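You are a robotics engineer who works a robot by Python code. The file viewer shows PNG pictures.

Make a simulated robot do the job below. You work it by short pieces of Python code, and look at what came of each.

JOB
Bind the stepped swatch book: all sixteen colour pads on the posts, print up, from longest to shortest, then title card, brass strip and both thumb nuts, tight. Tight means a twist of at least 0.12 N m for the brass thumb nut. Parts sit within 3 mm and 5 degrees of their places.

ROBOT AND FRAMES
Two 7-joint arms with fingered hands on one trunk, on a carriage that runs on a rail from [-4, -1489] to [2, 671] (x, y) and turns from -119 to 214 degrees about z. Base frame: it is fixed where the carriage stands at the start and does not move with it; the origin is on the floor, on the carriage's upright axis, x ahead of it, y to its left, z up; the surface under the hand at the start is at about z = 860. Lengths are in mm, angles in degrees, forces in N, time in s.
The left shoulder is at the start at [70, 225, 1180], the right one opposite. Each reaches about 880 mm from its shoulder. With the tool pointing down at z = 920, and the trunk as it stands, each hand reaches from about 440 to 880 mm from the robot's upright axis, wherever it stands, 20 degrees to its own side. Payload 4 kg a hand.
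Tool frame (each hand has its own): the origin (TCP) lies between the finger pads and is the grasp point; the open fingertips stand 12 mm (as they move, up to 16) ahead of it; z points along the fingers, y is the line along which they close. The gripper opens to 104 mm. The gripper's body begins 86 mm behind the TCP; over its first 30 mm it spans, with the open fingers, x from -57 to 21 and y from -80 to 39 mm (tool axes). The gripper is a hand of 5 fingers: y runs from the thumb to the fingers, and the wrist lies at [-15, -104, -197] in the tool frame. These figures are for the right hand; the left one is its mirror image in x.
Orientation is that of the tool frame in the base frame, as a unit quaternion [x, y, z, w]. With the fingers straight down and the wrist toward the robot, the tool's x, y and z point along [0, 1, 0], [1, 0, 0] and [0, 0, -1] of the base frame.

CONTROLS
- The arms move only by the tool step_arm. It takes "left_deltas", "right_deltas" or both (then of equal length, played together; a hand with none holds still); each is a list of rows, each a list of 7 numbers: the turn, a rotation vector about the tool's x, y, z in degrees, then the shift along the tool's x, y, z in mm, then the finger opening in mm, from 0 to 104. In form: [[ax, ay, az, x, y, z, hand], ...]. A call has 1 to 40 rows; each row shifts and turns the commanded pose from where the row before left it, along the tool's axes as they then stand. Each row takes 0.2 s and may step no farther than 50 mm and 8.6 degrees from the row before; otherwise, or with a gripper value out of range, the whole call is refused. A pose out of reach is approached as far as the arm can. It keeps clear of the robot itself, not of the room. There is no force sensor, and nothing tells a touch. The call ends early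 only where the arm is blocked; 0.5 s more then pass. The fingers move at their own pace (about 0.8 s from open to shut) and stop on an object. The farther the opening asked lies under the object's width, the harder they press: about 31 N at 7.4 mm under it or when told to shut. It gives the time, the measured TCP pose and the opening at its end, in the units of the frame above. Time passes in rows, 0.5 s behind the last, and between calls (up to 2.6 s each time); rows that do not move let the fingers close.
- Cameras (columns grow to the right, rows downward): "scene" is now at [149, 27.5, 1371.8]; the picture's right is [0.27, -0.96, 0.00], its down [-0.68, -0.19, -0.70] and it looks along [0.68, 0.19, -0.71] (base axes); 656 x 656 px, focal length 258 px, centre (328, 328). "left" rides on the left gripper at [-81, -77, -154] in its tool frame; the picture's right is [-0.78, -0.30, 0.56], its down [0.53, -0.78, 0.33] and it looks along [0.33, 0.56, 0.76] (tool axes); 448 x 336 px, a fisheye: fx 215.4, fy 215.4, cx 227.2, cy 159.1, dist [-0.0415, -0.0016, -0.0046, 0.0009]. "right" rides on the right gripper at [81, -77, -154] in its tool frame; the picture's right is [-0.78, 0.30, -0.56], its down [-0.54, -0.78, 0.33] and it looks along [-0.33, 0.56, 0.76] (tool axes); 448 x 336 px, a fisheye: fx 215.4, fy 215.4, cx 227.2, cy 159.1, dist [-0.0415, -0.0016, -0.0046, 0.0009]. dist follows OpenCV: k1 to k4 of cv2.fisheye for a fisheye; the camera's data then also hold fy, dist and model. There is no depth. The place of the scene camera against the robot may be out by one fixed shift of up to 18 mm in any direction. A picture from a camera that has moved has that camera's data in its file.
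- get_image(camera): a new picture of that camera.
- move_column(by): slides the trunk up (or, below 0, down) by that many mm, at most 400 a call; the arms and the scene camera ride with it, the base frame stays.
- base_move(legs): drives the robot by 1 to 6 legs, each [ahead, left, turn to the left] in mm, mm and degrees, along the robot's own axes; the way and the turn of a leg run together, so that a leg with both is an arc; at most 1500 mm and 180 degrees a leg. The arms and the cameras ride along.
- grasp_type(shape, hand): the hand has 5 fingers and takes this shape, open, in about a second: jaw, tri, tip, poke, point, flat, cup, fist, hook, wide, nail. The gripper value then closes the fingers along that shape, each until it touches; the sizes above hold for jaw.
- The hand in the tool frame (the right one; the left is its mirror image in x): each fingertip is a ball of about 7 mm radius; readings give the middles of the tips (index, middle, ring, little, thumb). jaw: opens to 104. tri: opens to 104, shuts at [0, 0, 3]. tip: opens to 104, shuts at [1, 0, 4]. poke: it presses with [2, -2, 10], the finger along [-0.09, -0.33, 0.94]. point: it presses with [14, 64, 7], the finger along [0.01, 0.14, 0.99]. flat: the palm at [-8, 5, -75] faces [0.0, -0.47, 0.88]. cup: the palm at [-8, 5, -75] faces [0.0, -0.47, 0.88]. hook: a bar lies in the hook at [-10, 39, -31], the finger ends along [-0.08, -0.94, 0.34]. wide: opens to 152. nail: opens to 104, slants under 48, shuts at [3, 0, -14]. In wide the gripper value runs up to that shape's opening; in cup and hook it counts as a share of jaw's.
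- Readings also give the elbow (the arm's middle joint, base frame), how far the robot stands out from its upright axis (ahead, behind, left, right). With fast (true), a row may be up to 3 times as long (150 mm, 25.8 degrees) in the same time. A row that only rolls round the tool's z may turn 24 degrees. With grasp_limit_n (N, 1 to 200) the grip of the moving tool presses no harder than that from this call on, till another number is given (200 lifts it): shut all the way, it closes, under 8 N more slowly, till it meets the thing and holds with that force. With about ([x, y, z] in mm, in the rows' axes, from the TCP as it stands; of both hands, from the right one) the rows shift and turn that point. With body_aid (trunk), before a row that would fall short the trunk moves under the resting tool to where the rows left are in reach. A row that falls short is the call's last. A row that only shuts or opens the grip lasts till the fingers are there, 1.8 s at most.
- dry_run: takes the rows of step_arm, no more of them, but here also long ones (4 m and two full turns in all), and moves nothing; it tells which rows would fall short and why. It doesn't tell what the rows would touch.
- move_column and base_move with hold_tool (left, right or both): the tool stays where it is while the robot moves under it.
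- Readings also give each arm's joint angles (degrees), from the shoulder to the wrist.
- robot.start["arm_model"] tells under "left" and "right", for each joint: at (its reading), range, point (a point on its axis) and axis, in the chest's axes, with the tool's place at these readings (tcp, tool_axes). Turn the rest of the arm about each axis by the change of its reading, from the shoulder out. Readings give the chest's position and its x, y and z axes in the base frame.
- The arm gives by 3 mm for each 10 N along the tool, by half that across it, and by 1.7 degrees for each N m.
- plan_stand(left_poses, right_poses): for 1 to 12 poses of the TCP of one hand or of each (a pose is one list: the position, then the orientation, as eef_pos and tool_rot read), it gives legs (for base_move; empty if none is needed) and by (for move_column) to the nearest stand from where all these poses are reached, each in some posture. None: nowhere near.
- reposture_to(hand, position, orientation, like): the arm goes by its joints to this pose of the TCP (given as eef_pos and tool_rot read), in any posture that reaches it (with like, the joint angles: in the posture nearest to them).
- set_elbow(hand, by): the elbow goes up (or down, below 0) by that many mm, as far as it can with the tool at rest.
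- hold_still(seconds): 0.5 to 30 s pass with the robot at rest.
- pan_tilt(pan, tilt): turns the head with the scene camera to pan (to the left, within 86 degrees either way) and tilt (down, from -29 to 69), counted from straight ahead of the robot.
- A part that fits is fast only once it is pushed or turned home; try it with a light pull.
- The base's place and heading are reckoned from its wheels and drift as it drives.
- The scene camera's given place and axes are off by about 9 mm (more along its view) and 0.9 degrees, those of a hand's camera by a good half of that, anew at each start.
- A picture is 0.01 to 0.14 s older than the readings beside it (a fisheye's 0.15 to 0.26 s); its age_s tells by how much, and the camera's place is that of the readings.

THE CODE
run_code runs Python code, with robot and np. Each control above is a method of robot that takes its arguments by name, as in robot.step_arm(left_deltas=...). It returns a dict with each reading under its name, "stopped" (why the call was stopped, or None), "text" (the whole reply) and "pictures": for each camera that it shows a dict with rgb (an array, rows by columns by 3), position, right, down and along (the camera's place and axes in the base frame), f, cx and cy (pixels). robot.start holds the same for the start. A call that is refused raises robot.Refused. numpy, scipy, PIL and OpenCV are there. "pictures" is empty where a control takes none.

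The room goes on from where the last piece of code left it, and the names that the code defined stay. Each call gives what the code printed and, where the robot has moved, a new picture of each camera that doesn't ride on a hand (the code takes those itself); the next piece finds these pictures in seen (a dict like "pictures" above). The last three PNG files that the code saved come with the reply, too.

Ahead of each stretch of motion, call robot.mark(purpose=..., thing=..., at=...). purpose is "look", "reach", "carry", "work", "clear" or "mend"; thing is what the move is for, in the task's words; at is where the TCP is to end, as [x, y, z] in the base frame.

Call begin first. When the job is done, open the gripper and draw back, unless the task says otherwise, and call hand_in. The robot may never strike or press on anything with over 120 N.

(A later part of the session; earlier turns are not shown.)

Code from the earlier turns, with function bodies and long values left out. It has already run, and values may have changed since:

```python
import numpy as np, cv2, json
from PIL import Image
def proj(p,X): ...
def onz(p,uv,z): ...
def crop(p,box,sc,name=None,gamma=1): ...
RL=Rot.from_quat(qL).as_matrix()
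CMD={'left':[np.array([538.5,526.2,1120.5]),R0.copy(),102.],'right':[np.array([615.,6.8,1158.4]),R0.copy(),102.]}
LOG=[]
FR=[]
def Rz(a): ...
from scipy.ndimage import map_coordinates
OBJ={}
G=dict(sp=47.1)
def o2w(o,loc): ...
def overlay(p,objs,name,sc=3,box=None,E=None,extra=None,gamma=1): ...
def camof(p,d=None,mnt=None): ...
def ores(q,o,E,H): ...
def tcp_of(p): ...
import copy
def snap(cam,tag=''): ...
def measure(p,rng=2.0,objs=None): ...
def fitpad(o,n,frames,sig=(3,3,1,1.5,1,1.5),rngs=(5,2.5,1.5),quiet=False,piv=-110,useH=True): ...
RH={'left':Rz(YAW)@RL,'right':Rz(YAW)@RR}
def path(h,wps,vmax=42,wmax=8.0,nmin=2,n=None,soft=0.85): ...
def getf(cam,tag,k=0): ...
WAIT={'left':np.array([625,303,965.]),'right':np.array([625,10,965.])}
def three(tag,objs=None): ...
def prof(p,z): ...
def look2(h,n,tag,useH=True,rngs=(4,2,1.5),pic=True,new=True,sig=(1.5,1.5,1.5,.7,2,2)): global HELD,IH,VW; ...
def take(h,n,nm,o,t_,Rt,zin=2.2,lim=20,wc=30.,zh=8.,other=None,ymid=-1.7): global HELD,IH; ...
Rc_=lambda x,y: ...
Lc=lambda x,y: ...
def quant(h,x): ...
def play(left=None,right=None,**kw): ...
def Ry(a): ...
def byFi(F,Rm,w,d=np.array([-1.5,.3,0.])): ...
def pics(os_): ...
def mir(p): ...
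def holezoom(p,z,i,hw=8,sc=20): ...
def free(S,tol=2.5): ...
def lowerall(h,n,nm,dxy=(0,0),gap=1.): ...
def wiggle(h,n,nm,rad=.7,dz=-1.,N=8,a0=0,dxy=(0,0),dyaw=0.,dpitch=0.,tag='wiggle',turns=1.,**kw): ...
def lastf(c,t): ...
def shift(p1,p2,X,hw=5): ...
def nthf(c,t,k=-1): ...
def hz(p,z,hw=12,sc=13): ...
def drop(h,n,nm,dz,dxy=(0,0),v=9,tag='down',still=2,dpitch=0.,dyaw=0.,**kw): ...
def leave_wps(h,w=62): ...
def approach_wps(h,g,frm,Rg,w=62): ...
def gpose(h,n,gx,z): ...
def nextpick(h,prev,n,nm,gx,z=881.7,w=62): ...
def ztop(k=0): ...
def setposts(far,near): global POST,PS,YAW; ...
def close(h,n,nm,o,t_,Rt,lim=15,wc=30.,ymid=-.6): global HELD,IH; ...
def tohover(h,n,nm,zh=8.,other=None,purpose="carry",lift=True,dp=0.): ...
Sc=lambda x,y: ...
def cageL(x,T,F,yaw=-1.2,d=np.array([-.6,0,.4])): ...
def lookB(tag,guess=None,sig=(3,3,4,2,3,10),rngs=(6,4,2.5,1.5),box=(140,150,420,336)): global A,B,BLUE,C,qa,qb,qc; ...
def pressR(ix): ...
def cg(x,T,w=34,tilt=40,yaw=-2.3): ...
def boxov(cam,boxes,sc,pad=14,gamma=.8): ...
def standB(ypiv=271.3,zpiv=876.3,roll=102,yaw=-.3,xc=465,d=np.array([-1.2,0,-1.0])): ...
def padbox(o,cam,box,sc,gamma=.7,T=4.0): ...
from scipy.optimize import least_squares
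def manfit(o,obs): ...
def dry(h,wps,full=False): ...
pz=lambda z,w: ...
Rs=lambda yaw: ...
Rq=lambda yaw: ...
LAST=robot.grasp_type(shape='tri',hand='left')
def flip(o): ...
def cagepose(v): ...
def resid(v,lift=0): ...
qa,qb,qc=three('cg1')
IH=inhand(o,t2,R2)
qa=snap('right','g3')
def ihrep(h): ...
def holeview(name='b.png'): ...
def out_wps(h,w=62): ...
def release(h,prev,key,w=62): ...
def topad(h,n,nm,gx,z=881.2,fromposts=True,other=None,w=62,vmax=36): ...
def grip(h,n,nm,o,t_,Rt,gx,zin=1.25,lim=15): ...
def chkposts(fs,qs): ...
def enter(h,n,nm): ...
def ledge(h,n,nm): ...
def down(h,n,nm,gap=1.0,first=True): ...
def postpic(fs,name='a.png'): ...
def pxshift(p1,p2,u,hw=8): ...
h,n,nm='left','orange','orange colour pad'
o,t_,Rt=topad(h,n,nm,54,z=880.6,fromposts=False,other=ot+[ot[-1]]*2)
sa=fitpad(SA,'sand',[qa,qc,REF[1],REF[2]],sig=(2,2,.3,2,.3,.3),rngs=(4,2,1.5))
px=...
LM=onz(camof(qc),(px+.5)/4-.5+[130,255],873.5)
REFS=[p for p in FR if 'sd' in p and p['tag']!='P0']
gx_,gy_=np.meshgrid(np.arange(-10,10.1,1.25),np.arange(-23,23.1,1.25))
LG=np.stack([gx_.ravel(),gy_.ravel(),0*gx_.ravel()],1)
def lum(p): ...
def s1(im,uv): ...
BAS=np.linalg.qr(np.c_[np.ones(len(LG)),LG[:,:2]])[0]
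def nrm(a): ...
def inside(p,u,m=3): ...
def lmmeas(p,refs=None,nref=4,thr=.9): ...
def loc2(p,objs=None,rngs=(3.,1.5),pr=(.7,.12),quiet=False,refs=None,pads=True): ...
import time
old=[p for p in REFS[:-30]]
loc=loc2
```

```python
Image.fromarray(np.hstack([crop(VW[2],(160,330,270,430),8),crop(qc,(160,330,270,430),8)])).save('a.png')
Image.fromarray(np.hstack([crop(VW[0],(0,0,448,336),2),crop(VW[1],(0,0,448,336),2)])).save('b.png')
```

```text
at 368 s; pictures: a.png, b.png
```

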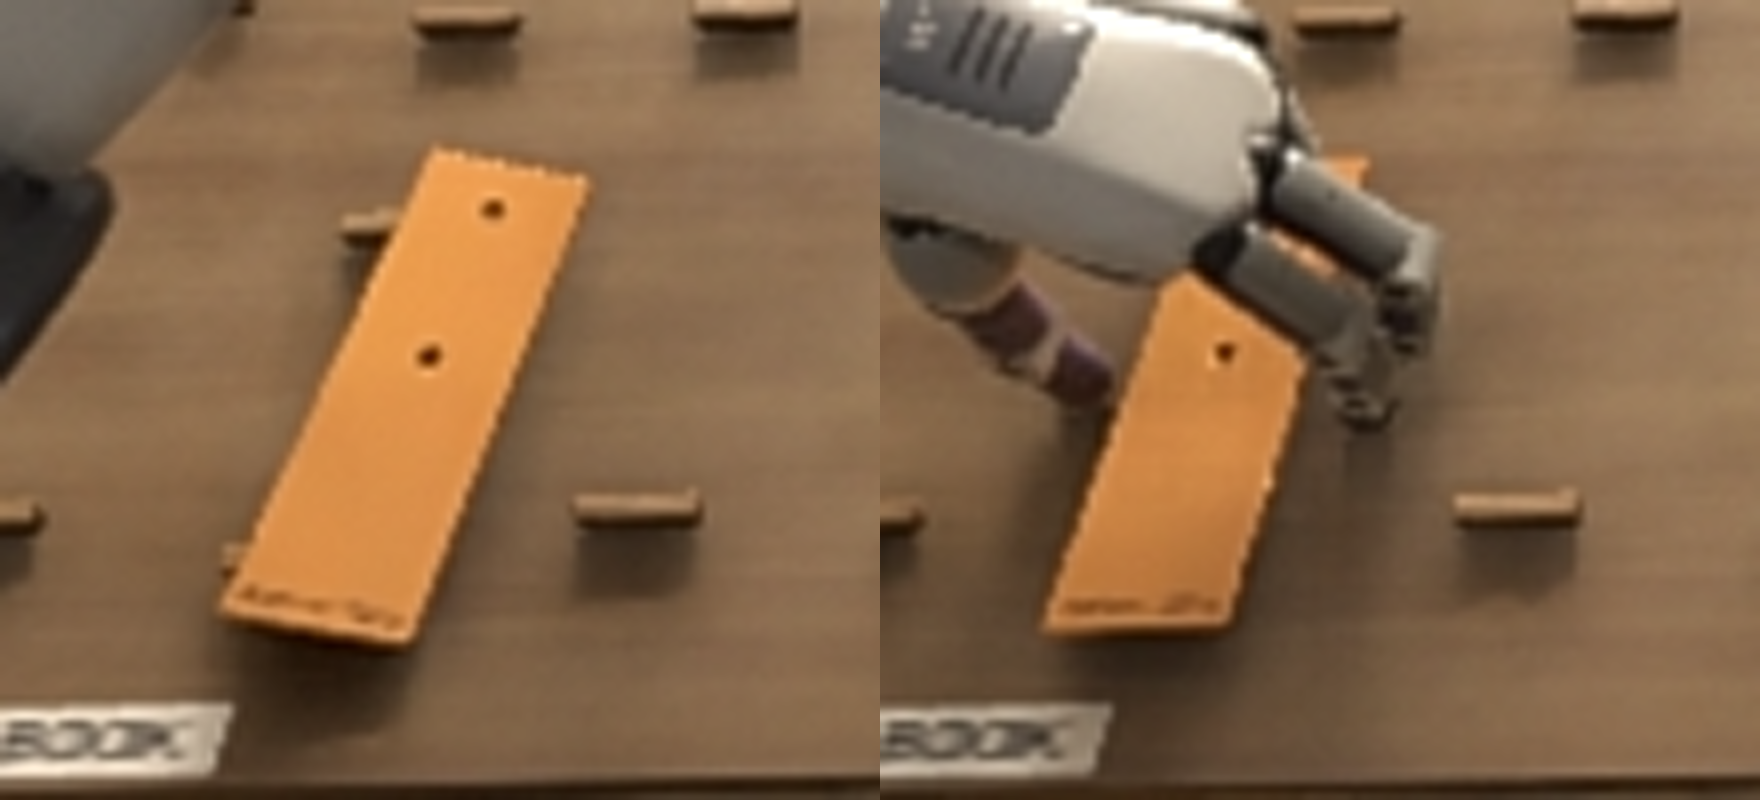

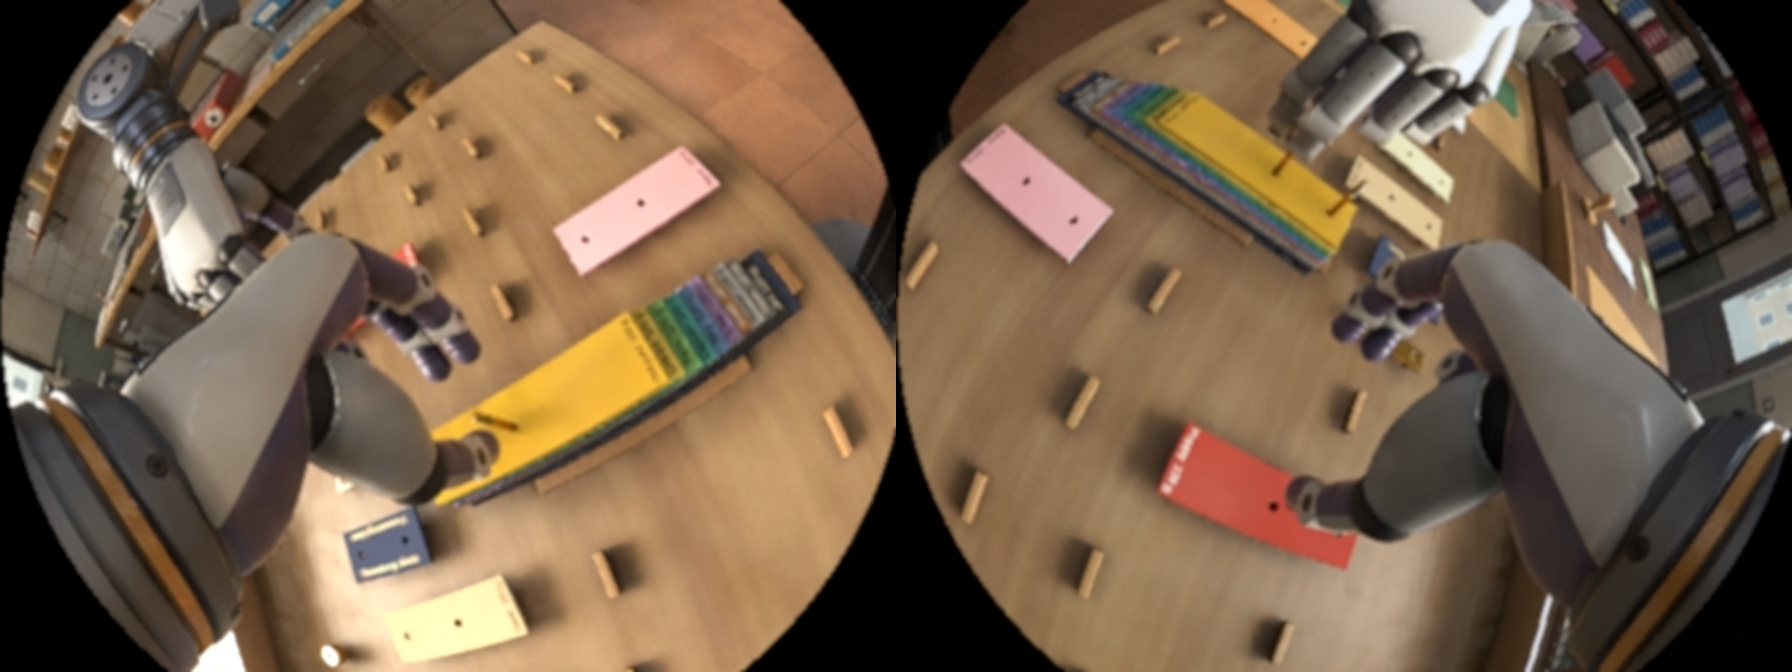

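```python
o0=copy.deepcopy(o); e=o0['e']; L=o0['L']; W=o0['W']; cs=camof(VW[2]); b=np.array([160,330])
obs=[(cs,b,8,(435,147),(e,W/2,0)),(cs,b,8,(592,180),(e,-W/2,0)),(cs,b,8,(220,610),(e-L,W/2,0)),(cs,b,8,(412,643),(e-L,-W/2,0)),(cs,b,8,(492,208),(0,0,0)),(cs,b,8,(429,355),(-48.3,0,0))]
cr=camof(VW[1]); obs+=[(cr,np.array([0,0]),2,(1274-896,20),(-48.3,0,0)),(cr,np.array([0,0]),2,(1301-896,42),(0,0,0))]
o1=manfit(o0,obs)
for p in VW: p['block']={}
o1=fitpad(o1,'orange',VW[1:],sig=(2,2,2,2,3,5),rngs=(3,1.5),piv=-54)
print(o2w(o1,[[e,W/2,0],[e,-W/2,0],[e-L,W/2,0],[e-L,-W/2,0]]))
Image.fromarray(np.hstack([overlay(cs,[o1],None,8,(160,330,270,430)),overlay(cr,[o1],None,8,(140,0,240,100))])).save('a.png')
```

```text
[478.62 399.94 877.63  -5.73   1.86  14.58] res [-0.2  0.1  0.1  0.1 -0.1  0.  -0.1  0.   0.3  0.2  0.3  0.1 -0.3 -0.3  1.   0.2]
orange pose [478.75 400.49 877.45  -6.05   1.56  11.93] dx [ 0.15  0.86 -0.47 -0.33 -0.31 -2.65] sd [0.43 0.51 0.71 0.55 0.74 1.25]
    right s0:9/0.05 s1:15/0.10 H [0.] [ 0.19 -0.09]
    scene s0:23/-0.04 s1:23/0.07 s2:7/-0.11 s3:7/-0.02 H None []
[[497.18 420.71 881.67]
 [492.28 376.88 872.36]
 [356.9  435.58 885.5 ]
 [351.99 391.76 876.19]]
at 368 s; pictures: a.png
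```

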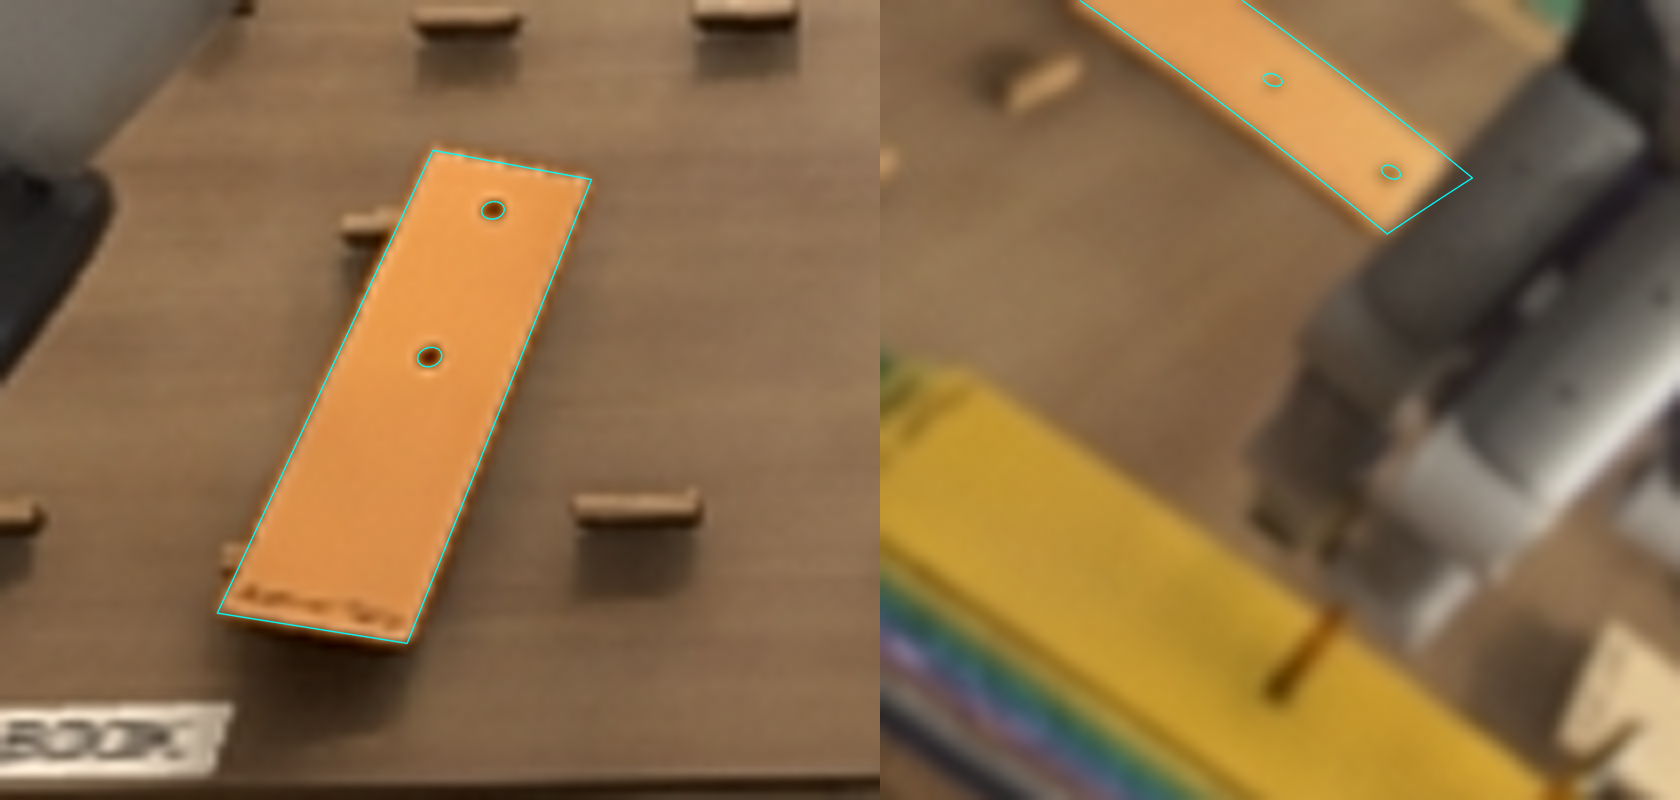

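```python
for i,p in enumerate(FR):
    if p['cam']=='left' and (p['tag'].startswith('at ') or p['tag'] in('trim','hover')):
        t,R_=tcp_of(p)
        if np.linalg.norm(t-WAIT['left'])>10: print(i,p['tag'],t.round(1),'d',p['d'][:3],'sd',p.get('sd',np.zeros(3))[:3])
print([ (i,l[0],l[1].round(1).tolist(),l[2].round(1).tolist()) for i,l in enumerate(LOG) if l[0]=='left' and l[1][2]<884])
```

```text
10 at black [464.9 511.8 881.4] d [ 0.1  -0.34  0.77] sd [0.28 0.38 0.54]
14 hover [481.9 156.6 964.8] d [0.1  0.02 1.36] sd [0.2  0.14 0.16]
17 hover [482.2 156.8 964.6] d [0.44 0.05 1.18] sd [0.19 0.14 0.16]
27 at grey [454.5 343.4 884.9] d [-0.5   1.13  3.78] sd [0.1  0.06 0.14]
29 hover [481.3 156.9 966.3] d [-0.25 -0.76  0.95] sd [0.2  0.14 0.17]
37 hover [483.5 157.3 965.5] d [-0.92  1.81  2.06] sd [0.3  0.22 0.26]
50 at posts [638.3 344.6 964.8] d [ 0.45 -0.07  0.6 ] sd [0.28 0.17 0.27]
86 at tan2 [638.5 344.5 964.7] d [0.56 0.02 1.36] sd [0.2  0.12 0.25]
90 hover [638.3 344.5 964.7] d [0.22 0.07 1.46] sd [0.3  0.13 0.27]
102 at fallen [638.3 344.3 964.6] d [ 0.33 -0.19  1.35] sd [0.31 0.12 0.26]
138 at tan3 [638.5 344.5 964.6] d [0.66 0.5  0.2 ] sd [0.2  0.12 0.25]
141 hover [638.2 344.4 964.7] d [0.26 0.51 0.41] sd [0.3  0.13 0.27]
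168 at purple [638.4 344.6 964.8] d [0.6  0.71 0.4 ] sd [0.22 0.12 0.26]
171 hover [638.8 344.7 964.9] d [0.93 0.87 0.48] sd [0.27 0.13 0.27]
186 at purple2 [463.9  17.5 893.6] d [-1.16  0.42  1.15] sd [0.39 0.37 0.5 ]
191 hover [489.8 157.6 967.6] d [-0.31  0.54  1.6 ] sd [0.62 0.46 0.64]
243 at blue [592.6 424.7 882.4] d [0.19 0.78 1.65] sd [0.18 0.11 0.19]
245 hover [490.1 156.4 964.2] d [-0.16 -0.36  1.45] sd [0.24 0.19 0.3 ]
328 at blue [480.  264.2 881.6] d [-0.66 -0.66  1.74] sd [0.16 0.16 0.24]
485 at orange [425.1 426.7 881. ] d [0.28 1.75 1.03] sd [0.28 0.34 0.53]
487 hover [543.1 154.4 972.7] d [0.2  0.4  0.12] sd [0.22 0.21 0.18]
[(2, 'left', [463.9, 513.0, 882.0], [0.7, -1.8, -0.2]), (3, 'left', [463.9, 513.0, 882.0], [0.6, -1.5, 0.1]), (8, 'left', [455.7, 341.9, 882.5], [-0.2, 0.2, 0.5]), (9, 'left', [455.7, 341.9, 882.5], [-0.4, 0.1, 0.7]), (13, 'left', [445.0, 256.9, 882.5], [0.5, 0.6, 1.1]), (14, 'left', [445.0, 256.9, 882.5], [0.7, 0.4, 1.3]), (90, 'left', [593.1, 425.1, 881.2], [-1.2, -0.6, -1.0]), (91, 'left', [593.1, 425.1, 881.2], [-1.3, -0.6, -0.8]), (93, 'left', [512.1, 224.0, 883.4], [-2.0, -0.7, 0.7]), (111, 'left', [467.3, 300.4, 863.5], [-1.0, -1.0, 3.3]), (112, 'left', [467.5, 300.5, 859.5], [-0.8, -1.5, 3.8]), (115, 'left', [467.0, 331.5, 881.0], [-1.4, -1.2, 1.3]), (116, 'left', [467.0, 294.5, 877.8], [-0.7, 0.1, 2.5]), (118, 'left', [481.7, 263.9, 880.7], [-1.1, -0.2, 0.3]), (119, 'left', [481.7, 263.9, 880.0], [-1.0, 0.3, 1.4]), (189, 'left', [426.6, 425.9, 880.1], [-2.1, 0.1, 1.8]), (191, 'left', [426.6, 425.9, 880.1], [-2.8, -0.8, 1.0])]
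at 368 s; pictures: none, as the robot has not moved
```

```python
box=(150,110,330,280)
ids=[10,14,27,29,37,243,245,328,485]
nx=[i for i,p in enumerate(FR) if p['cam']=='left' and 328<i<360]; print([(i,FR[i]['tag']) for i in nx]); ids.insert(8,nx[1])
ims=[crop(FR[i],box,2) for i in ids]
Image.fromarray(np.vstack([np.hstack(ims[:5]),np.hstack(ims[5:])])).save('a.png')
print([k for k in FR[14].keys()])
```

```text
[(330, 'lift'), (334, 'ho1'), (337, 'ho2'), (341, 'ho4'), (344, 'cg1'), (347, 'at blue'), (351, 'lift'), (354, 'at blue'), (358, 'lift')]
['position', 'right', 'down', 'along', 'f', 'cx', 'cy', 'fy', 'dist', 'model', 'age_s', 'rgb', 'cam', 'tag', 'cmd', 'tips', 'caps', 'd', 'E', 'H', 'block', '_R', 'imf', 'sd', '_q']
at 368 s; pictures: a.png
```

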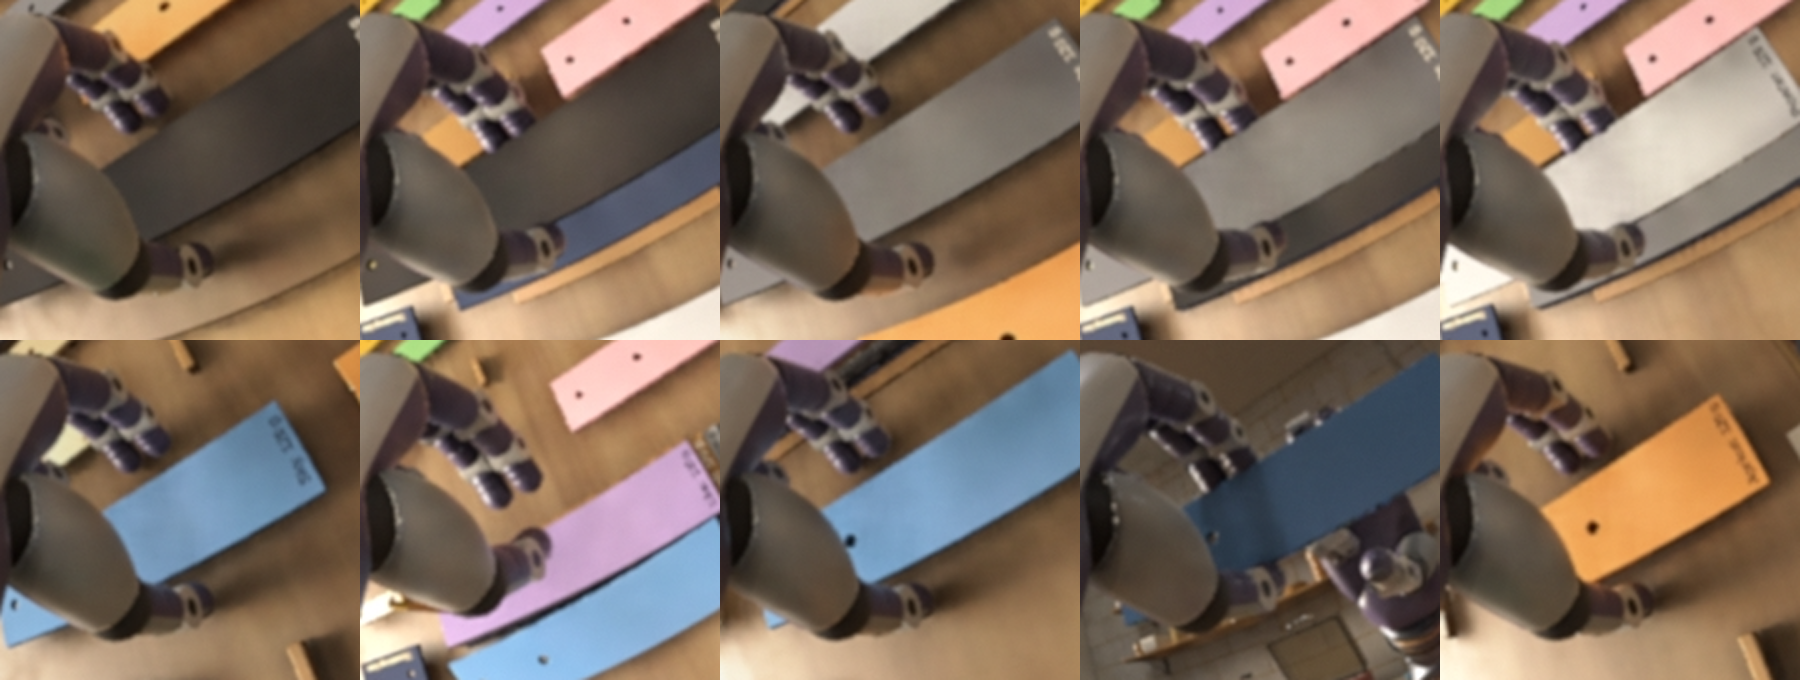

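```python
for c in('left','right'):
    D=np.array([p['d'] for p in FR if p['cam']==c and 'sd' in p and p['sd'][2]<.45 and camof(p)['along'][2]<-.7]); print(c,len(D),'mean d',D.mean(0),'sd',D.std(0))
print(FR[14]['tips'],FR[14]['cmd'])
```

```text
left 132 mean d [ 0.64  0.11  0.98  0.08 -0.05 -0.04] sd [0.48 0.55 0.73 0.08 0.08 0.07]
right 125 mean d [-0.34  0.41 -0.94 -0.14 -0.04 -0.03] sd [0.61 0.67 0.73 0.07 0.08 0.07]
[[-7.9, 25.7, 3.8], [7.8, 26.5, 5.0], [24.5, -3.7, -66.0], [36.9, -5.8, -71.6], [0.1, -30.7, 2.3]] [array([482.58, 157.17, 964.37]), array([[ 1.  , -0.01,  0.  ],
       [-0.01, -1.  ,  0.  ],
       [ 0.  ,  0.  , -1.  ]])]
at 368 s; pictures: none, as the robot has not moved
```

```python
for c in('left','right'):
    T=np.array([p['tips'] for p in FR if p['cam']==c and p.get('tips') is not None]); 
    for lo,hi in((52,59),(70,82),(40,50)):
        s=(T[:,0,1]+T[:,1,1])/2-T[:,4,1]; m=(s>lo)&(s<hi)&(T[:,4,2]>-4)&(T[:,2,2]<-30); U=np.unique(T[m].round(1),axis=0)
        if len(U): print(c,lo,len(U),'index',U[:,0].mean(0),'mid',U[:,1].mean(0),'thumb',U[:,4].mean(0),'sd z',U[:,[0,1,4],2].std(0))
for i,p in enumerate(FR):
    if p['cam'] in('left','right') and p['tag'] in('hover','tips','ledge','past','down','mid'):
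        T=np.array(p['tips']); s=(T[0,1]+T[1,1])/2-T[4,1]
        if s<62 and p['cam']=='left': print(i,p['cam'],p['tag'],round(s,1),T[[0,1,4],2])
```

```text
left 52 23 index [-8.45 26.23  3.88] mid [ 8.63 26.16  3.74] thumb [ -0.02 -28.85   3.03] sd z [0.33 0.77 0.5 ]
left 70 8 index [-8.81 37.84  4.11] mid [ 8.76 38.3   3.66] thumb [  0.19 -39.31   2.95] sd z [0.4  0.73 0.34]
left 40 6 index [-8.8  23.33  3.93] mid [ 8.68 23.7   3.95] thumb [  0.37 -24.18   2.8 ] sd z [0.07 0.42 0.43]
right 52 36 index [ 8.8  25.42  4.22] mid [-8.68 25.48  3.95] thumb [ -0.09 -29.08   3.03] sd z [0.25 0.41 0.48]
right 70 16 index [ 9.15 38.04  3.91] mid [-8.44 38.01  4.07] thumb [  0.11 -39.01   2.76] sd z [0.43 0.28 0.41]
right 40 9 index [ 8.91 21.91  3.67] mid [-8.76 22.02  4.04] thumb [ -0.09 -23.82   2.98] sd z [0.41 0.3  0.21]
14 left hover 56.8 [3.8 5.  2.3]
17 left hover 56.8 [3.8 5.  2.3]
20 left tips 56.5 [3.7 5.  2.3]
23 left down 55.5 [3.7 4.7 3.3]
29 left hover 54.6 [3.8 3.5 3.1]
32 left tips 54.6 [4.  3.5 3.1]
37 left hover 55.1 [3.7 4.4 2.4]
40 left tips 53.9 [3.7 4.4 3. ]
191 left hover 54.7 [3.9 4.5 3.2]
194 left tips 54.7 [3.9 4.5 3.2]
203 left down 54.5 [3.9 3.1 3.6]
221 left down 55.0 [3.3 3.1 2.4]
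233 left past 55.3 [3.5 3.1 3.7]
236 left down 55.4 [4.2 3.1 3.7]
239 left down 55.4 [4.2 3.1 3.7]
245 left hover 37.5 [4.  3.7 2.2]
487 left hover 45.0 [3.8 4.6 2.6]
at 368 s; pictures: none, as the robot has not moved
```

```python
print('rests',onz(cs,(np.array([[345,228],[226,560.]])+.5)/8-.5+b,874))
h='left'; Rg=Rz(-2.5)@RL; g=np.array([425.0,422.6,880.7])-np.array([-1.2,.5,.9]); p0=CMD[h][0]
wps=[(p0+[-12,45,3],RH[h],62.)]+approach_wps(h,g,p0,Rg,86.)
pl=path(h,wps,vmax=36); robot.mark(purpose="mend",thing=nm,at=g.tolist())
play(left=pl+[pl[-1]]*2)
qa,qb,qc=three('mend orange'); t_,Rt=tcp_of(qb); print(t_,t_-CMD[h][0])
o2=fitpad(o1,'orange',[qa,qb,qc],sig=(1,1,1,1,1,2),rngs=(3,1.5),useH=False,piv=-54); o2.pop('M')
print(o2w(o2,[[-54,W/2,0],[-54,-W/2,0]])); print(t_+np.array(LAST['left_fingertips'])@Rt.T)
Image.fromarray(np.hstack([overlay(camof(qb),[o2],None,2,gamma=.8),crop(qc,(160,330,272,442),6)])).save('a.png')
```

```text
rests [[475.96 442.53 874.  ]
 [375.94 444.16 874.  ]]
left cmd [426.2 422.1 879.8] err [-1.7  0.5  0.8] rot [-0.23 -0.22 -0.14] w 86.0 t 371.2 n 15
right mend orange d [-0.87 -0.27  0.5  -0.17 -0.14 -0.01] sd [0.12 0.11 0.19 0.05 0.05 0.02] n 187 lm 6 rms 0.33
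left mend orange d [ 0.26  1.18  0.55  0.14  0.12 -0.09] sd [0.11 0.17 0.31 0.13 0.15 0.05] n 28 lm 4 rms 1.05
scene mend orange d [-0.29  0.54 -0.09 -0.02 -0.02 -0.04] sd [0.32 0.41 0.31 0.03 0.04 0.02] n 258 lm 18 rms 0.32
[425.82 423.05 880.31] [-0.38  0.95  0.51]
orange pose [479.21 400.04 877.47  -6.47   1.1   12.55] dx [ 0.49 -0.05 -0.42 -0.42 -0.46  0.62] sd [0.32 0.27 0.28 0.37 0.37 0.62]
    right s0:10/0.06 s1:8/0.32 s2:7/-0.48 H None []
    left s0:14/0.40 s1:9/0.04 s3:7/0.05 H None []
    scene s0:14/0.03 s1:12/0.01 s2:3/0.15 s3:7/-0.01 H None []
[[428.13 427.97 883.39]
 [422.99 384.28 873.6 ]]
[[414.72 372.8  876.08]
 [433.13 372.65 876.46]
 [451.28 428.9  936.31]
 [462.29 429.41 942.75]
 [427.86 473.7  877.11]]
at 371 s; pictures: scene, a.png
```

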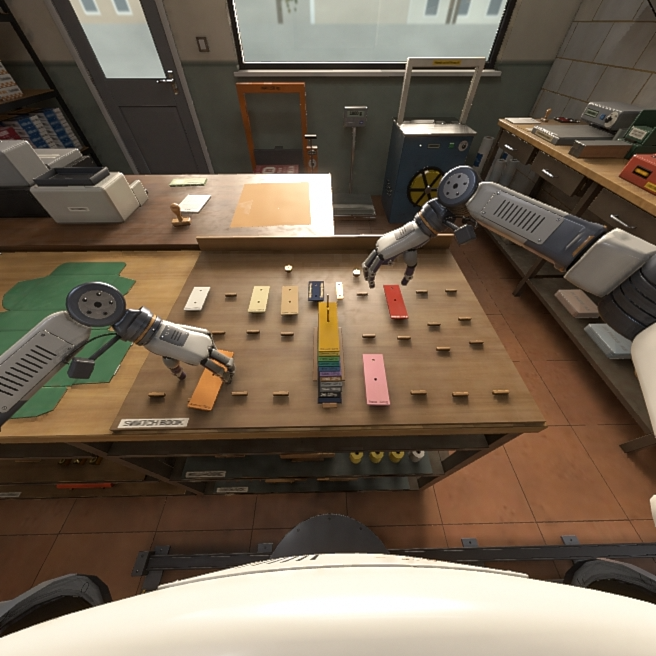

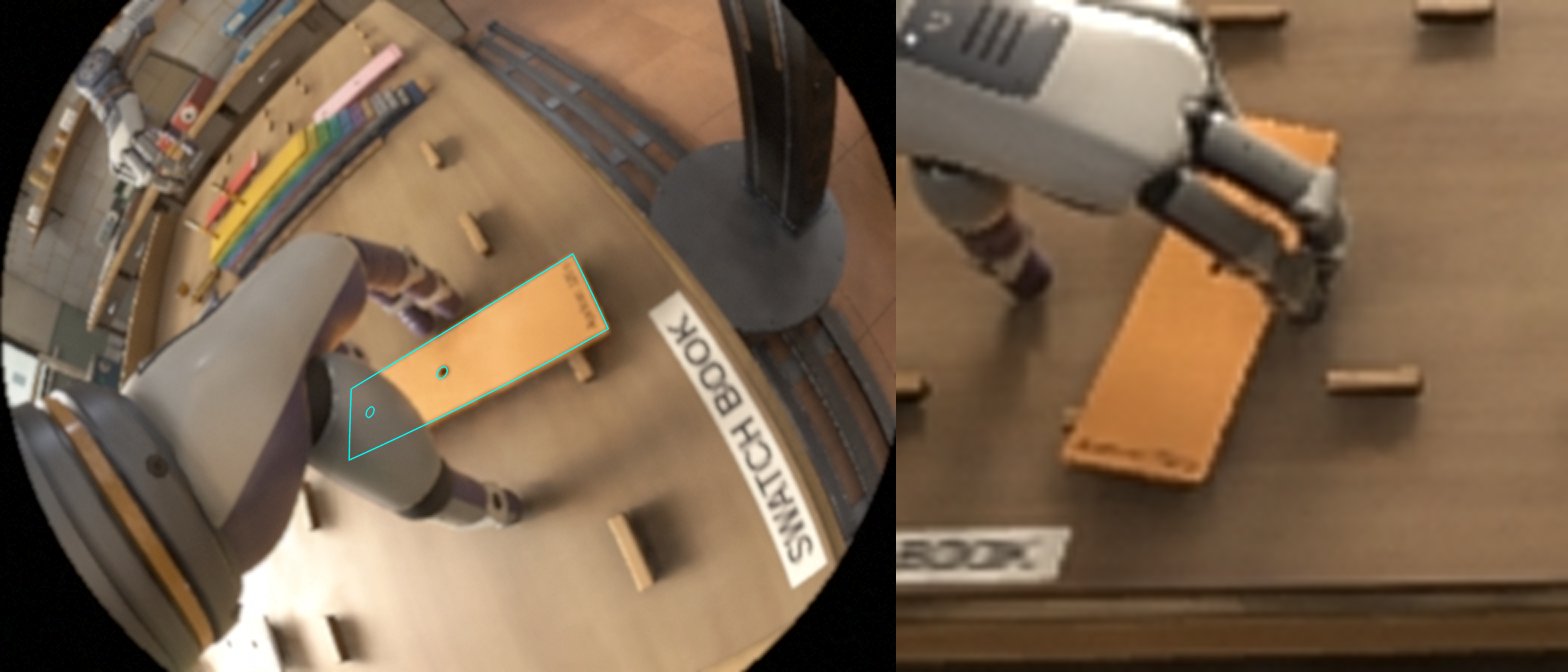

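```python
p0,Rc,w=CMD[h]; robot.mark(purpose="mend",thing=nm,at=p0.tolist())
pl=[[p0+[0,0,.2],Rc,w_] for w_ in(78.,72.,66.,60.,55.,50.)]+[[p0+[0,0,.2],Rc,50.]]+[[p0+[0,-2,1.2],Rc,62.]]+[[p0+[0,-3.5,1.6],Rc,62.]]*3
play(left=pl,grasp_limit_n=8)
qa,qb,qc=three('mend orange2'); t_,Rt=tcp_of(qb); print(t_,t_-CMD[h][0])
Image.fromarray(np.hstack([crop(qb,(0,0,448,336),2),crop(qc,(160,330,272,442),6)])).save('a.png')
```

```text
left cmd [426.2 418.6 881.4] err [-1.8 -0.1 -0.5] rot [ 0.11 -0.12 -0.14] w 65.3 t 374.3 n 11
right mend orange2 d [-0.63 -0.19  0.33 -0.15 -0.1  -0.01] sd [0.13 0.12 0.2  0.05 0.06 0.02] n 188 lm 6 rms 0.34
left mend orange2 d [ 1.11  0.84  0.51  0.13  0.   -0.08] sd [0.09 0.17 0.28 0.13 0.15 0.04] n 26 lm 4 rms 1.16
scene mend orange2 d [-0.26  0.81  0.26 -0.04  0.   -0.05] sd [0.32 0.4  0.31 0.03 0.04 0.02] n 256 lm 18 rms 0.32
[425.5  419.36 880.93] [-0.7   0.76 -0.47]
at 374 s; pictures: scene, a.png
```

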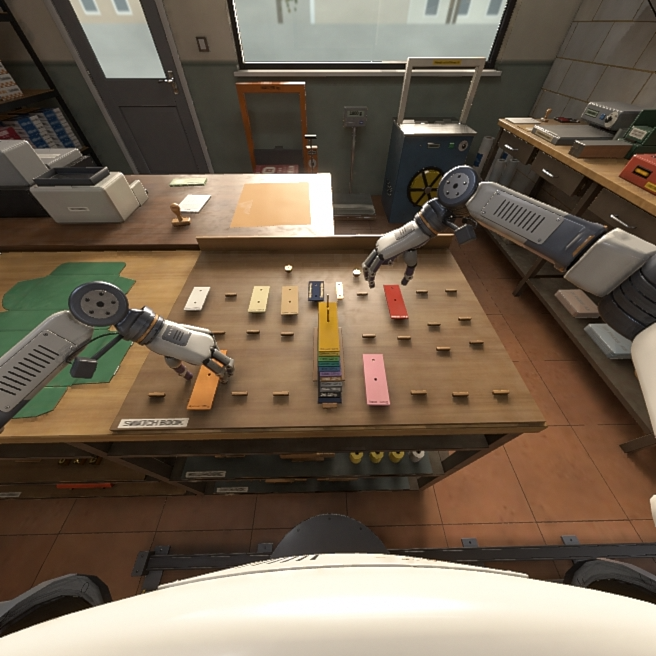

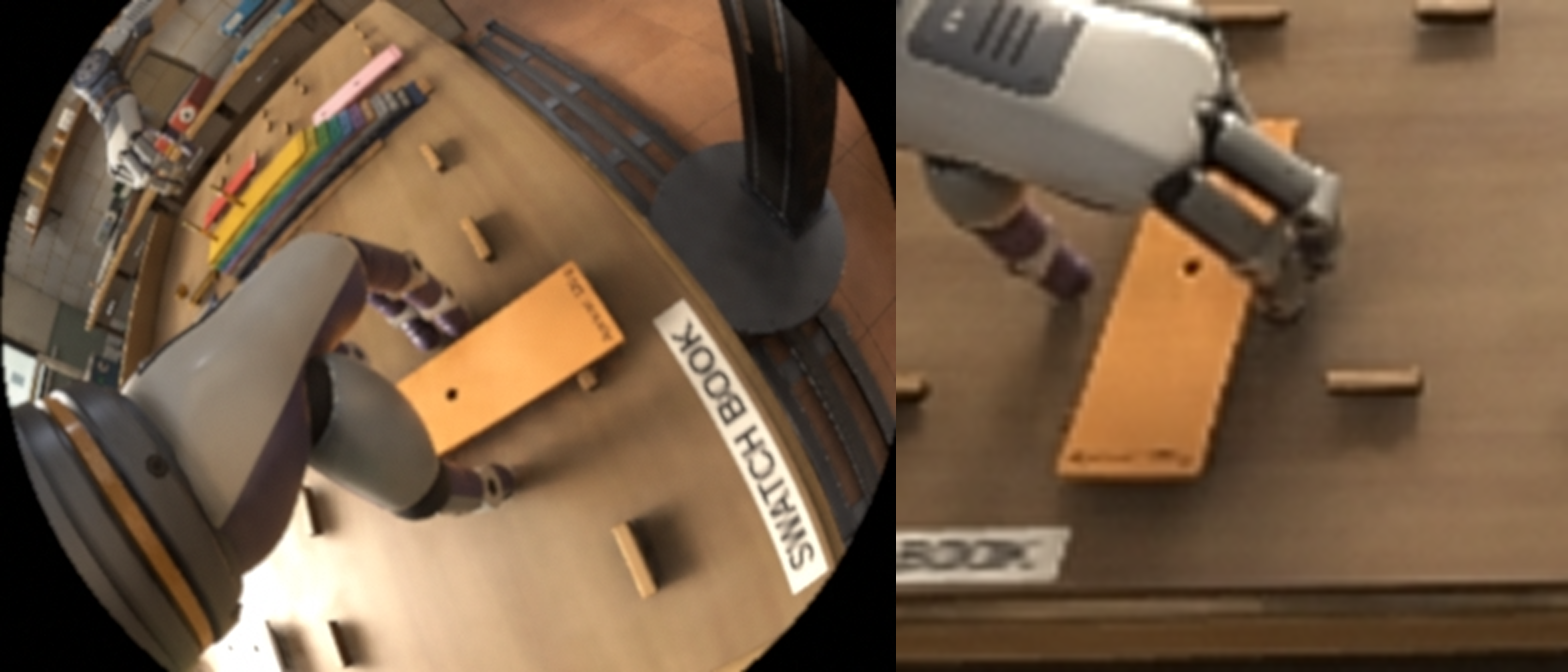

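```python
cl=camof(qb); cs=camof(qc); z0=np.array([0,0])
obs=[(cl,z0,2,(570,260),(e-L,-W/2,0)),(cl,z0,2,(625,340),(e-L,W/2,0)),(cl,z0,2,(451,394),(-48.3,0,0)),(cs,b,6,(1190-896,267),(-48.3,0,0)),(cs,b,6,(1058-896,474),(e-L,W/2,0)),(cs,b,6,(1201-896,474),(e-L,-W/2,0)),(cs,b,6,(1300-896,118),(e,-W/2,0))]
o3=manfit(o2,obs)
o3=fitpad(o3,'orange',[qa,qb,qc],sig=(1,1,1,1,1,2),rngs=(3,1.5),useH=True,piv=-54); o3.pop('M')
print(o2w(o3,[[-54,W/2,0],[-54,0,0],[-54,-W/2,0]]),'in hand',Rt.T@(o2w(o3,[-54,0,0])-t_))
Image.fromarray(np.hstack([overlay(cl,[o3],None,4,(160,110,330,260),gamma=.8),overlay(cs,[o3],None,6,(160,330,260,430))])).save('a.png')
```

```text
[479.28 413.95 879.31  -0.39  -0.48   1.3 ] res [ 0.5 -0.3 -0.3 -0.1 -0.4  0.5  0.6  0.   0.2  0.2 -0.2 -0.  -0.3  0.2]
orange pose [478.58 414.09 879.39  -0.47   0.24   4.13] dx [-0.7   0.21  0.75 -0.08  0.72  2.83] sd [0.22 0.2  0.31 0.31 0.42 0.76]
    right s1:8/0.10 s2:7/-0.68 H None []
    left s0:12/0.25 s1:8/0.05 s3:7/0.48 H [1.] [-0.22  0.15]
    scene s0:15/-0.15 s1:10/0.19 s2:1/-0.32 s3:7/0.08 H None []
[[424.77 437.   881.23]
 [424.58 414.53 879.61]
 [424.39 392.05 877.99]] in hand [-0.7   4.88  1.31]
at 374 s; pictures: a.png
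```

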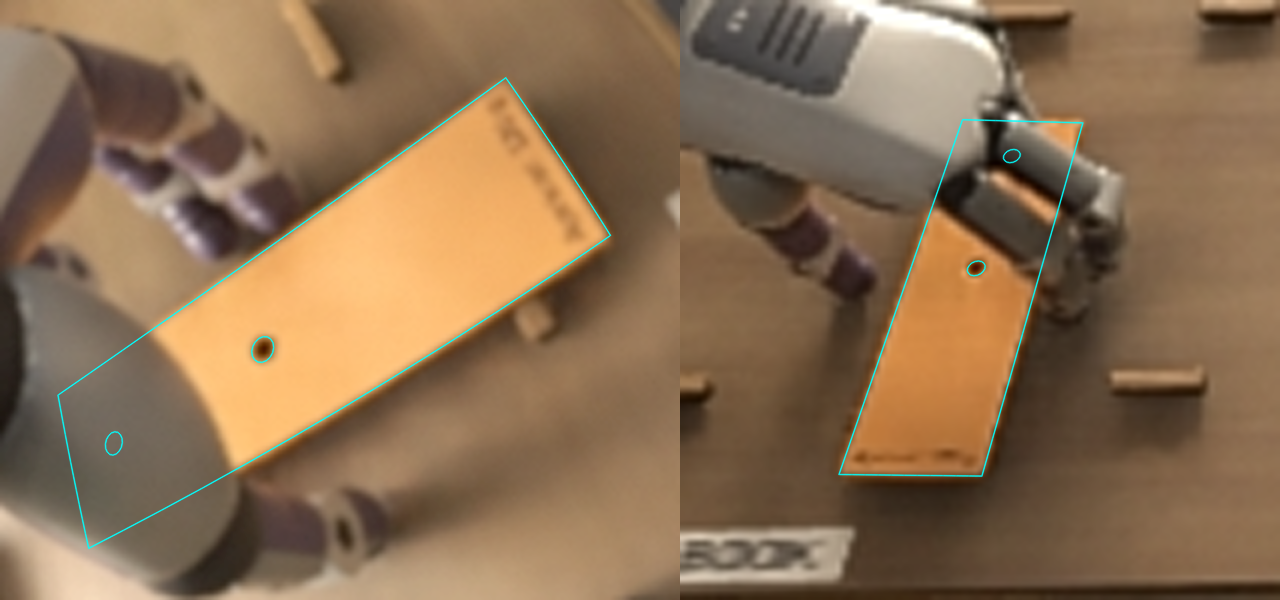

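```python
o4=copy.deepcopy(o3); o4['p'][2]=880.0; o4['p'][4:]=0
o4=fitpad(o4,'orange',[qa,qb,qc],sig=(1,1,.2,1,.1,.2),rngs=(3,1.5),useH=True,piv=-54); o4.pop('M')
c=Rt.T@(o2w(o4,[-54,0,0])-t_); print(c)
p0,Rc,w=CMD[h]; p1=p0+[0,-3.,2.1-c[2]]; R1=Rz(o4['p'][3])@RL; robot.mark(purpose="mend",thing=nm,at=p1.tolist())
play(left=[[p1,R1,w]]*3)
q=snap(h,'trim'); OBJ['orange']=o4; loc(q,pr=(1.,.2)); t_,Rt=tcp_of(q); c=Rt.T@(o2w(o4,[-54,0,0])-t_); print('now',c,'readings z',LAST['left_eef_pos'][2])
```

```text
orange pose [478.41 413.63 879.93  -1.27  -0.01   0.08] dx [-0.16  0.3  -0.09 -0.81 -0.01  0.08] sd [0.21 0.2  0.17 0.3  0.1  0.2 ]
    right s2:7/-0.73 H None []
    left s0:5/1.33 s1:8/0.27 s3:7/0.62 H [1.] [-0.2   0.19]
    scene s0:15/-0.18 s1:11/-0.51 s2:1/-0.01 s3:7/0.15 H None []
[-0.87  4.58  1.01]
left cmd [426.2  415.6  882.49] err [ 0.2  -1.6   0.11] rot [ 0.11 -0.12  0.01] w 63.4 t 375.1 n 3
left trim d [ 0.43  0.35  0.82  0.07 -0.13 -0.11] sd [0.09 0.16 0.25 0.1  0.14 0.04] n 43 lm 3 rms 0.49
now [-1.06  0.88  2.44] readings z 882.6
at 375 s; pictures: scene
```

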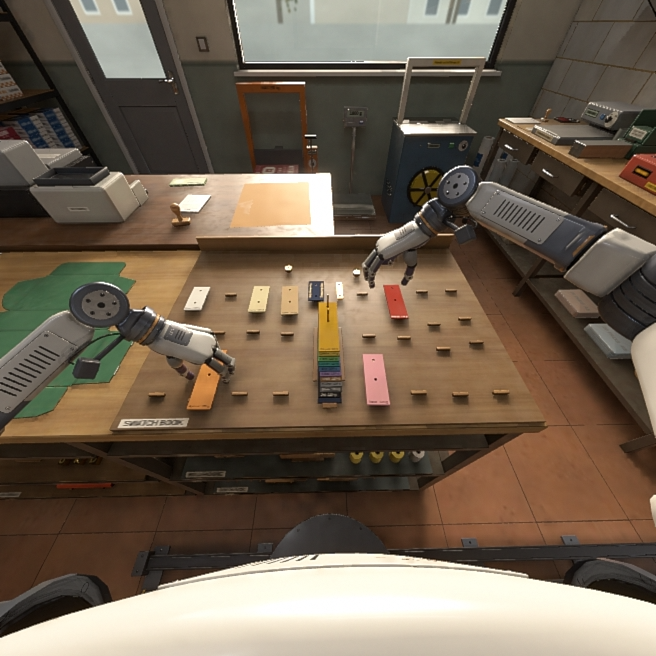

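```python
p0,Rc,w=CMD[h]; p1=p0+[0,3.,-.5]; robot.mark(purpose="mend",thing=nm,at=p1.tolist())
play(left=[[p0+[0,1.5,-.5],Rc,55.],[p1,Rc,49.],[p1,Rc,49.],[p1,Rc,49.]],grasp_limit_n=15)
OBJ.pop('orange'); qa,qb,qc=three('mend orange3'); t_,Rt=tcp_of(qb); print(t_,t_-CMD[h][0],LAST['left_fingertips'])
o5=copy.deepcopy(o4); o5['p'][1]+=3
o5=fitpad(o5,'orange',[qa,qb,qc],sig=(1,2,1,1,1,2),rngs=(4,2,1.5),useH=True,piv=-54); o5.pop('M')
print(o2w(o5,[[-54,W/2,0],[-54,0,0],[-54,-W/2,0]]),'in hand',Rt.T@(o2w(o5,[-54,0,0])-t_))
Image.fromarray(np.hstack([overlay(camof(qb),[o5],None,4,(160,110,330,260),gamma=.8),overlay(camof(qc),[o5],None,6,(160,330,260,430))])).save('a.png')
```

```text
left cmd [426.2  418.6  881.99] err [-1.2  -1.4  -0.29] rot [-0.   -0.11  0.01] w 48.2 t 376.4 n 4
right mend orange3 d [-0.61 -0.28  0.24 -0.18 -0.11 -0.02] sd [0.13 0.12 0.2  0.05 0.05 0.02] n 188 lm 6 rms 0.35
left mend orange3 d [ 0.98  0.33  0.62  0.12  0.03 -0.08] sd [0.1  0.17 0.28 0.13 0.15 0.05] n 27 lm 4 rms 1.2
scene mend orange3 d [-0.37  0.58 -0.19 -0.04 -0.04 -0.03] sd [0.31 0.4  0.31 0.03 0.04 0.02] n 256 lm 18 rms 0.3
[425.57 418.35 881.44] [-0.63 -0.25 -0.56] [[-8.7, 31.8, 4.1], [8.0, 30.8, 4.1], [24.7, -6.3, -55.0], [37.1, -8.9, -61.9], [0.0, -31.9, 3.9]]
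orange pose [478.56 414.48 879.25  -0.51   0.38   2.71] dx [ 0.14 -2.88 -0.31  0.77  0.39  2.63] sd [0.23 0.2  0.31 0.31 0.42 0.79]
    right s1:8/-0.02 s2:7/-0.60 H None []
    left s0:11/0.27 s1:8/-0.01 s3:7/0.56 H [1.] [-0.22  0.08]
    scene s0:15/-0.08 s1:9/-0.12 s2:1/-0.46 s3:7/0.01 H None []
[[424.77 437.46 880.67]
 [424.56 414.95 879.61]
 [424.36 392.44 878.54]] in hand [-0.93  3.43  1.82]
at 376 s; pictures: scene, a.png
```

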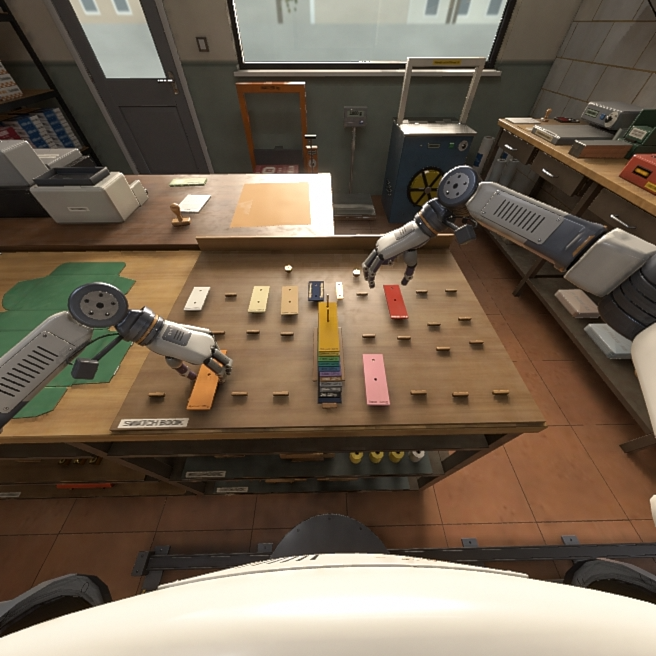

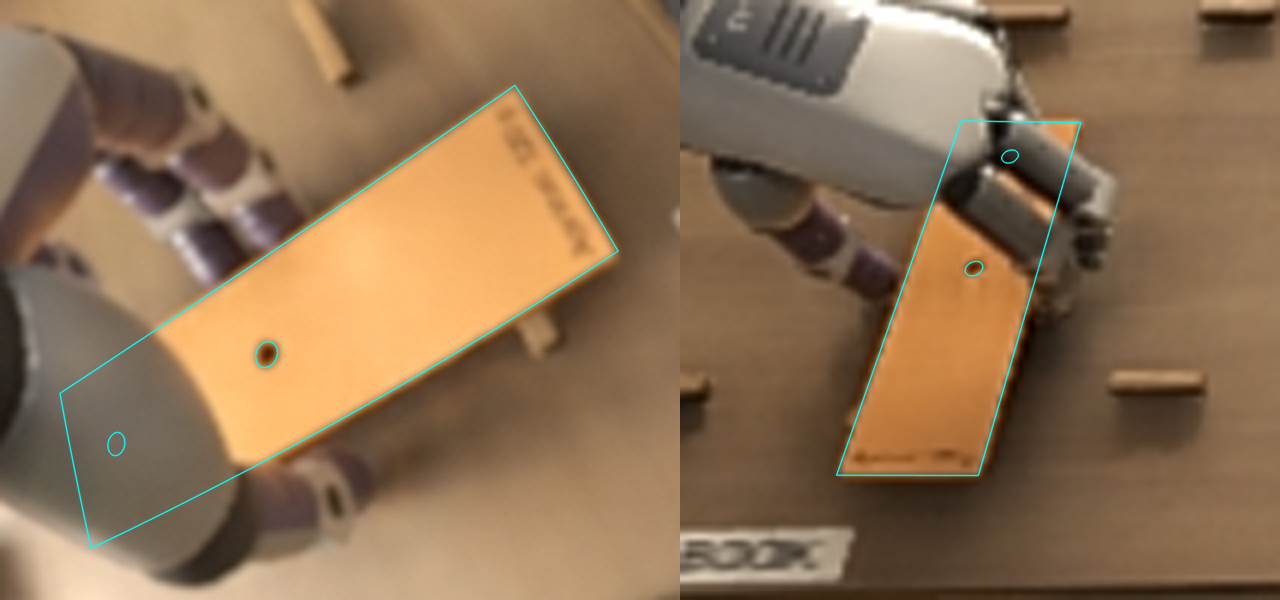

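```python
OBJ['orange']=o5
close(h,n,nm,o5,t_,Rt,15,ymid=-1.3)
IH[0][1]=-1.3; IH=(IH[0],np.diag([1.,-1,-1])); IH[0][2]=1.7
S=tohover(h,n,nm,zh=16); ihrep(h); holeview()
```

```text
left cmd [426.2  418.6  881.99] err [-1.2  -1.3  -0.39] rot [-0.   -0.11  0.01] w 41.0 t 377.9 n 1
[[-7.6, 29.9, 3.4], [8.4, 29.9, 4.2], [24.8, -6.4, -60.5], [35.5, -7.5, -66.2], [-0.2, -24.6, 3.0]]
left cmd [545.68 155.28 971.9 ] err [-1.28  0.22 -0.1 ] rot [-0.23  0.    0.15] w 40.3 t 381.4 n 17
off [-0.81  0.65 -0.  ] [-0.3   0.07  0.  ] sd [0.23 0.2  0.18] | by hand: err [-0.11  0.64 -0.32  0.65] z [970.13 970.18]
orange pose [597.56 153.07 969.79   0.18   0.27   1.83] dx [-0.39 -4.32 -0.15  1.13  0.2   2.13] sd [0.25 0.29 0.24 0.36 0.29 0.61]
    left s0:11/1.08 s1:7/0.23 s3:2/1.35 H None []
    right s0:12/0.14 s1:13/0.93 s2:4/0.93 s3:6/0.05 H [0.] [0.   0.02]
    scene s0:3/-0.31 s1:11/-0.03 s2:2/-0.64 s3:4/-0.73 H None []
FIT err [-0.49 -2.63 -0.7  -3.58] z [969.79 970.02] edges [20, 35, 20] in-hand move [-0.33  3.28  0.36] width 40.3
gx 52.7 pinch y,z [3.02 1.88] ypr [-1.13 -0.2   2.13]
at 381 s; pictures: scene, a.png, b.png
```

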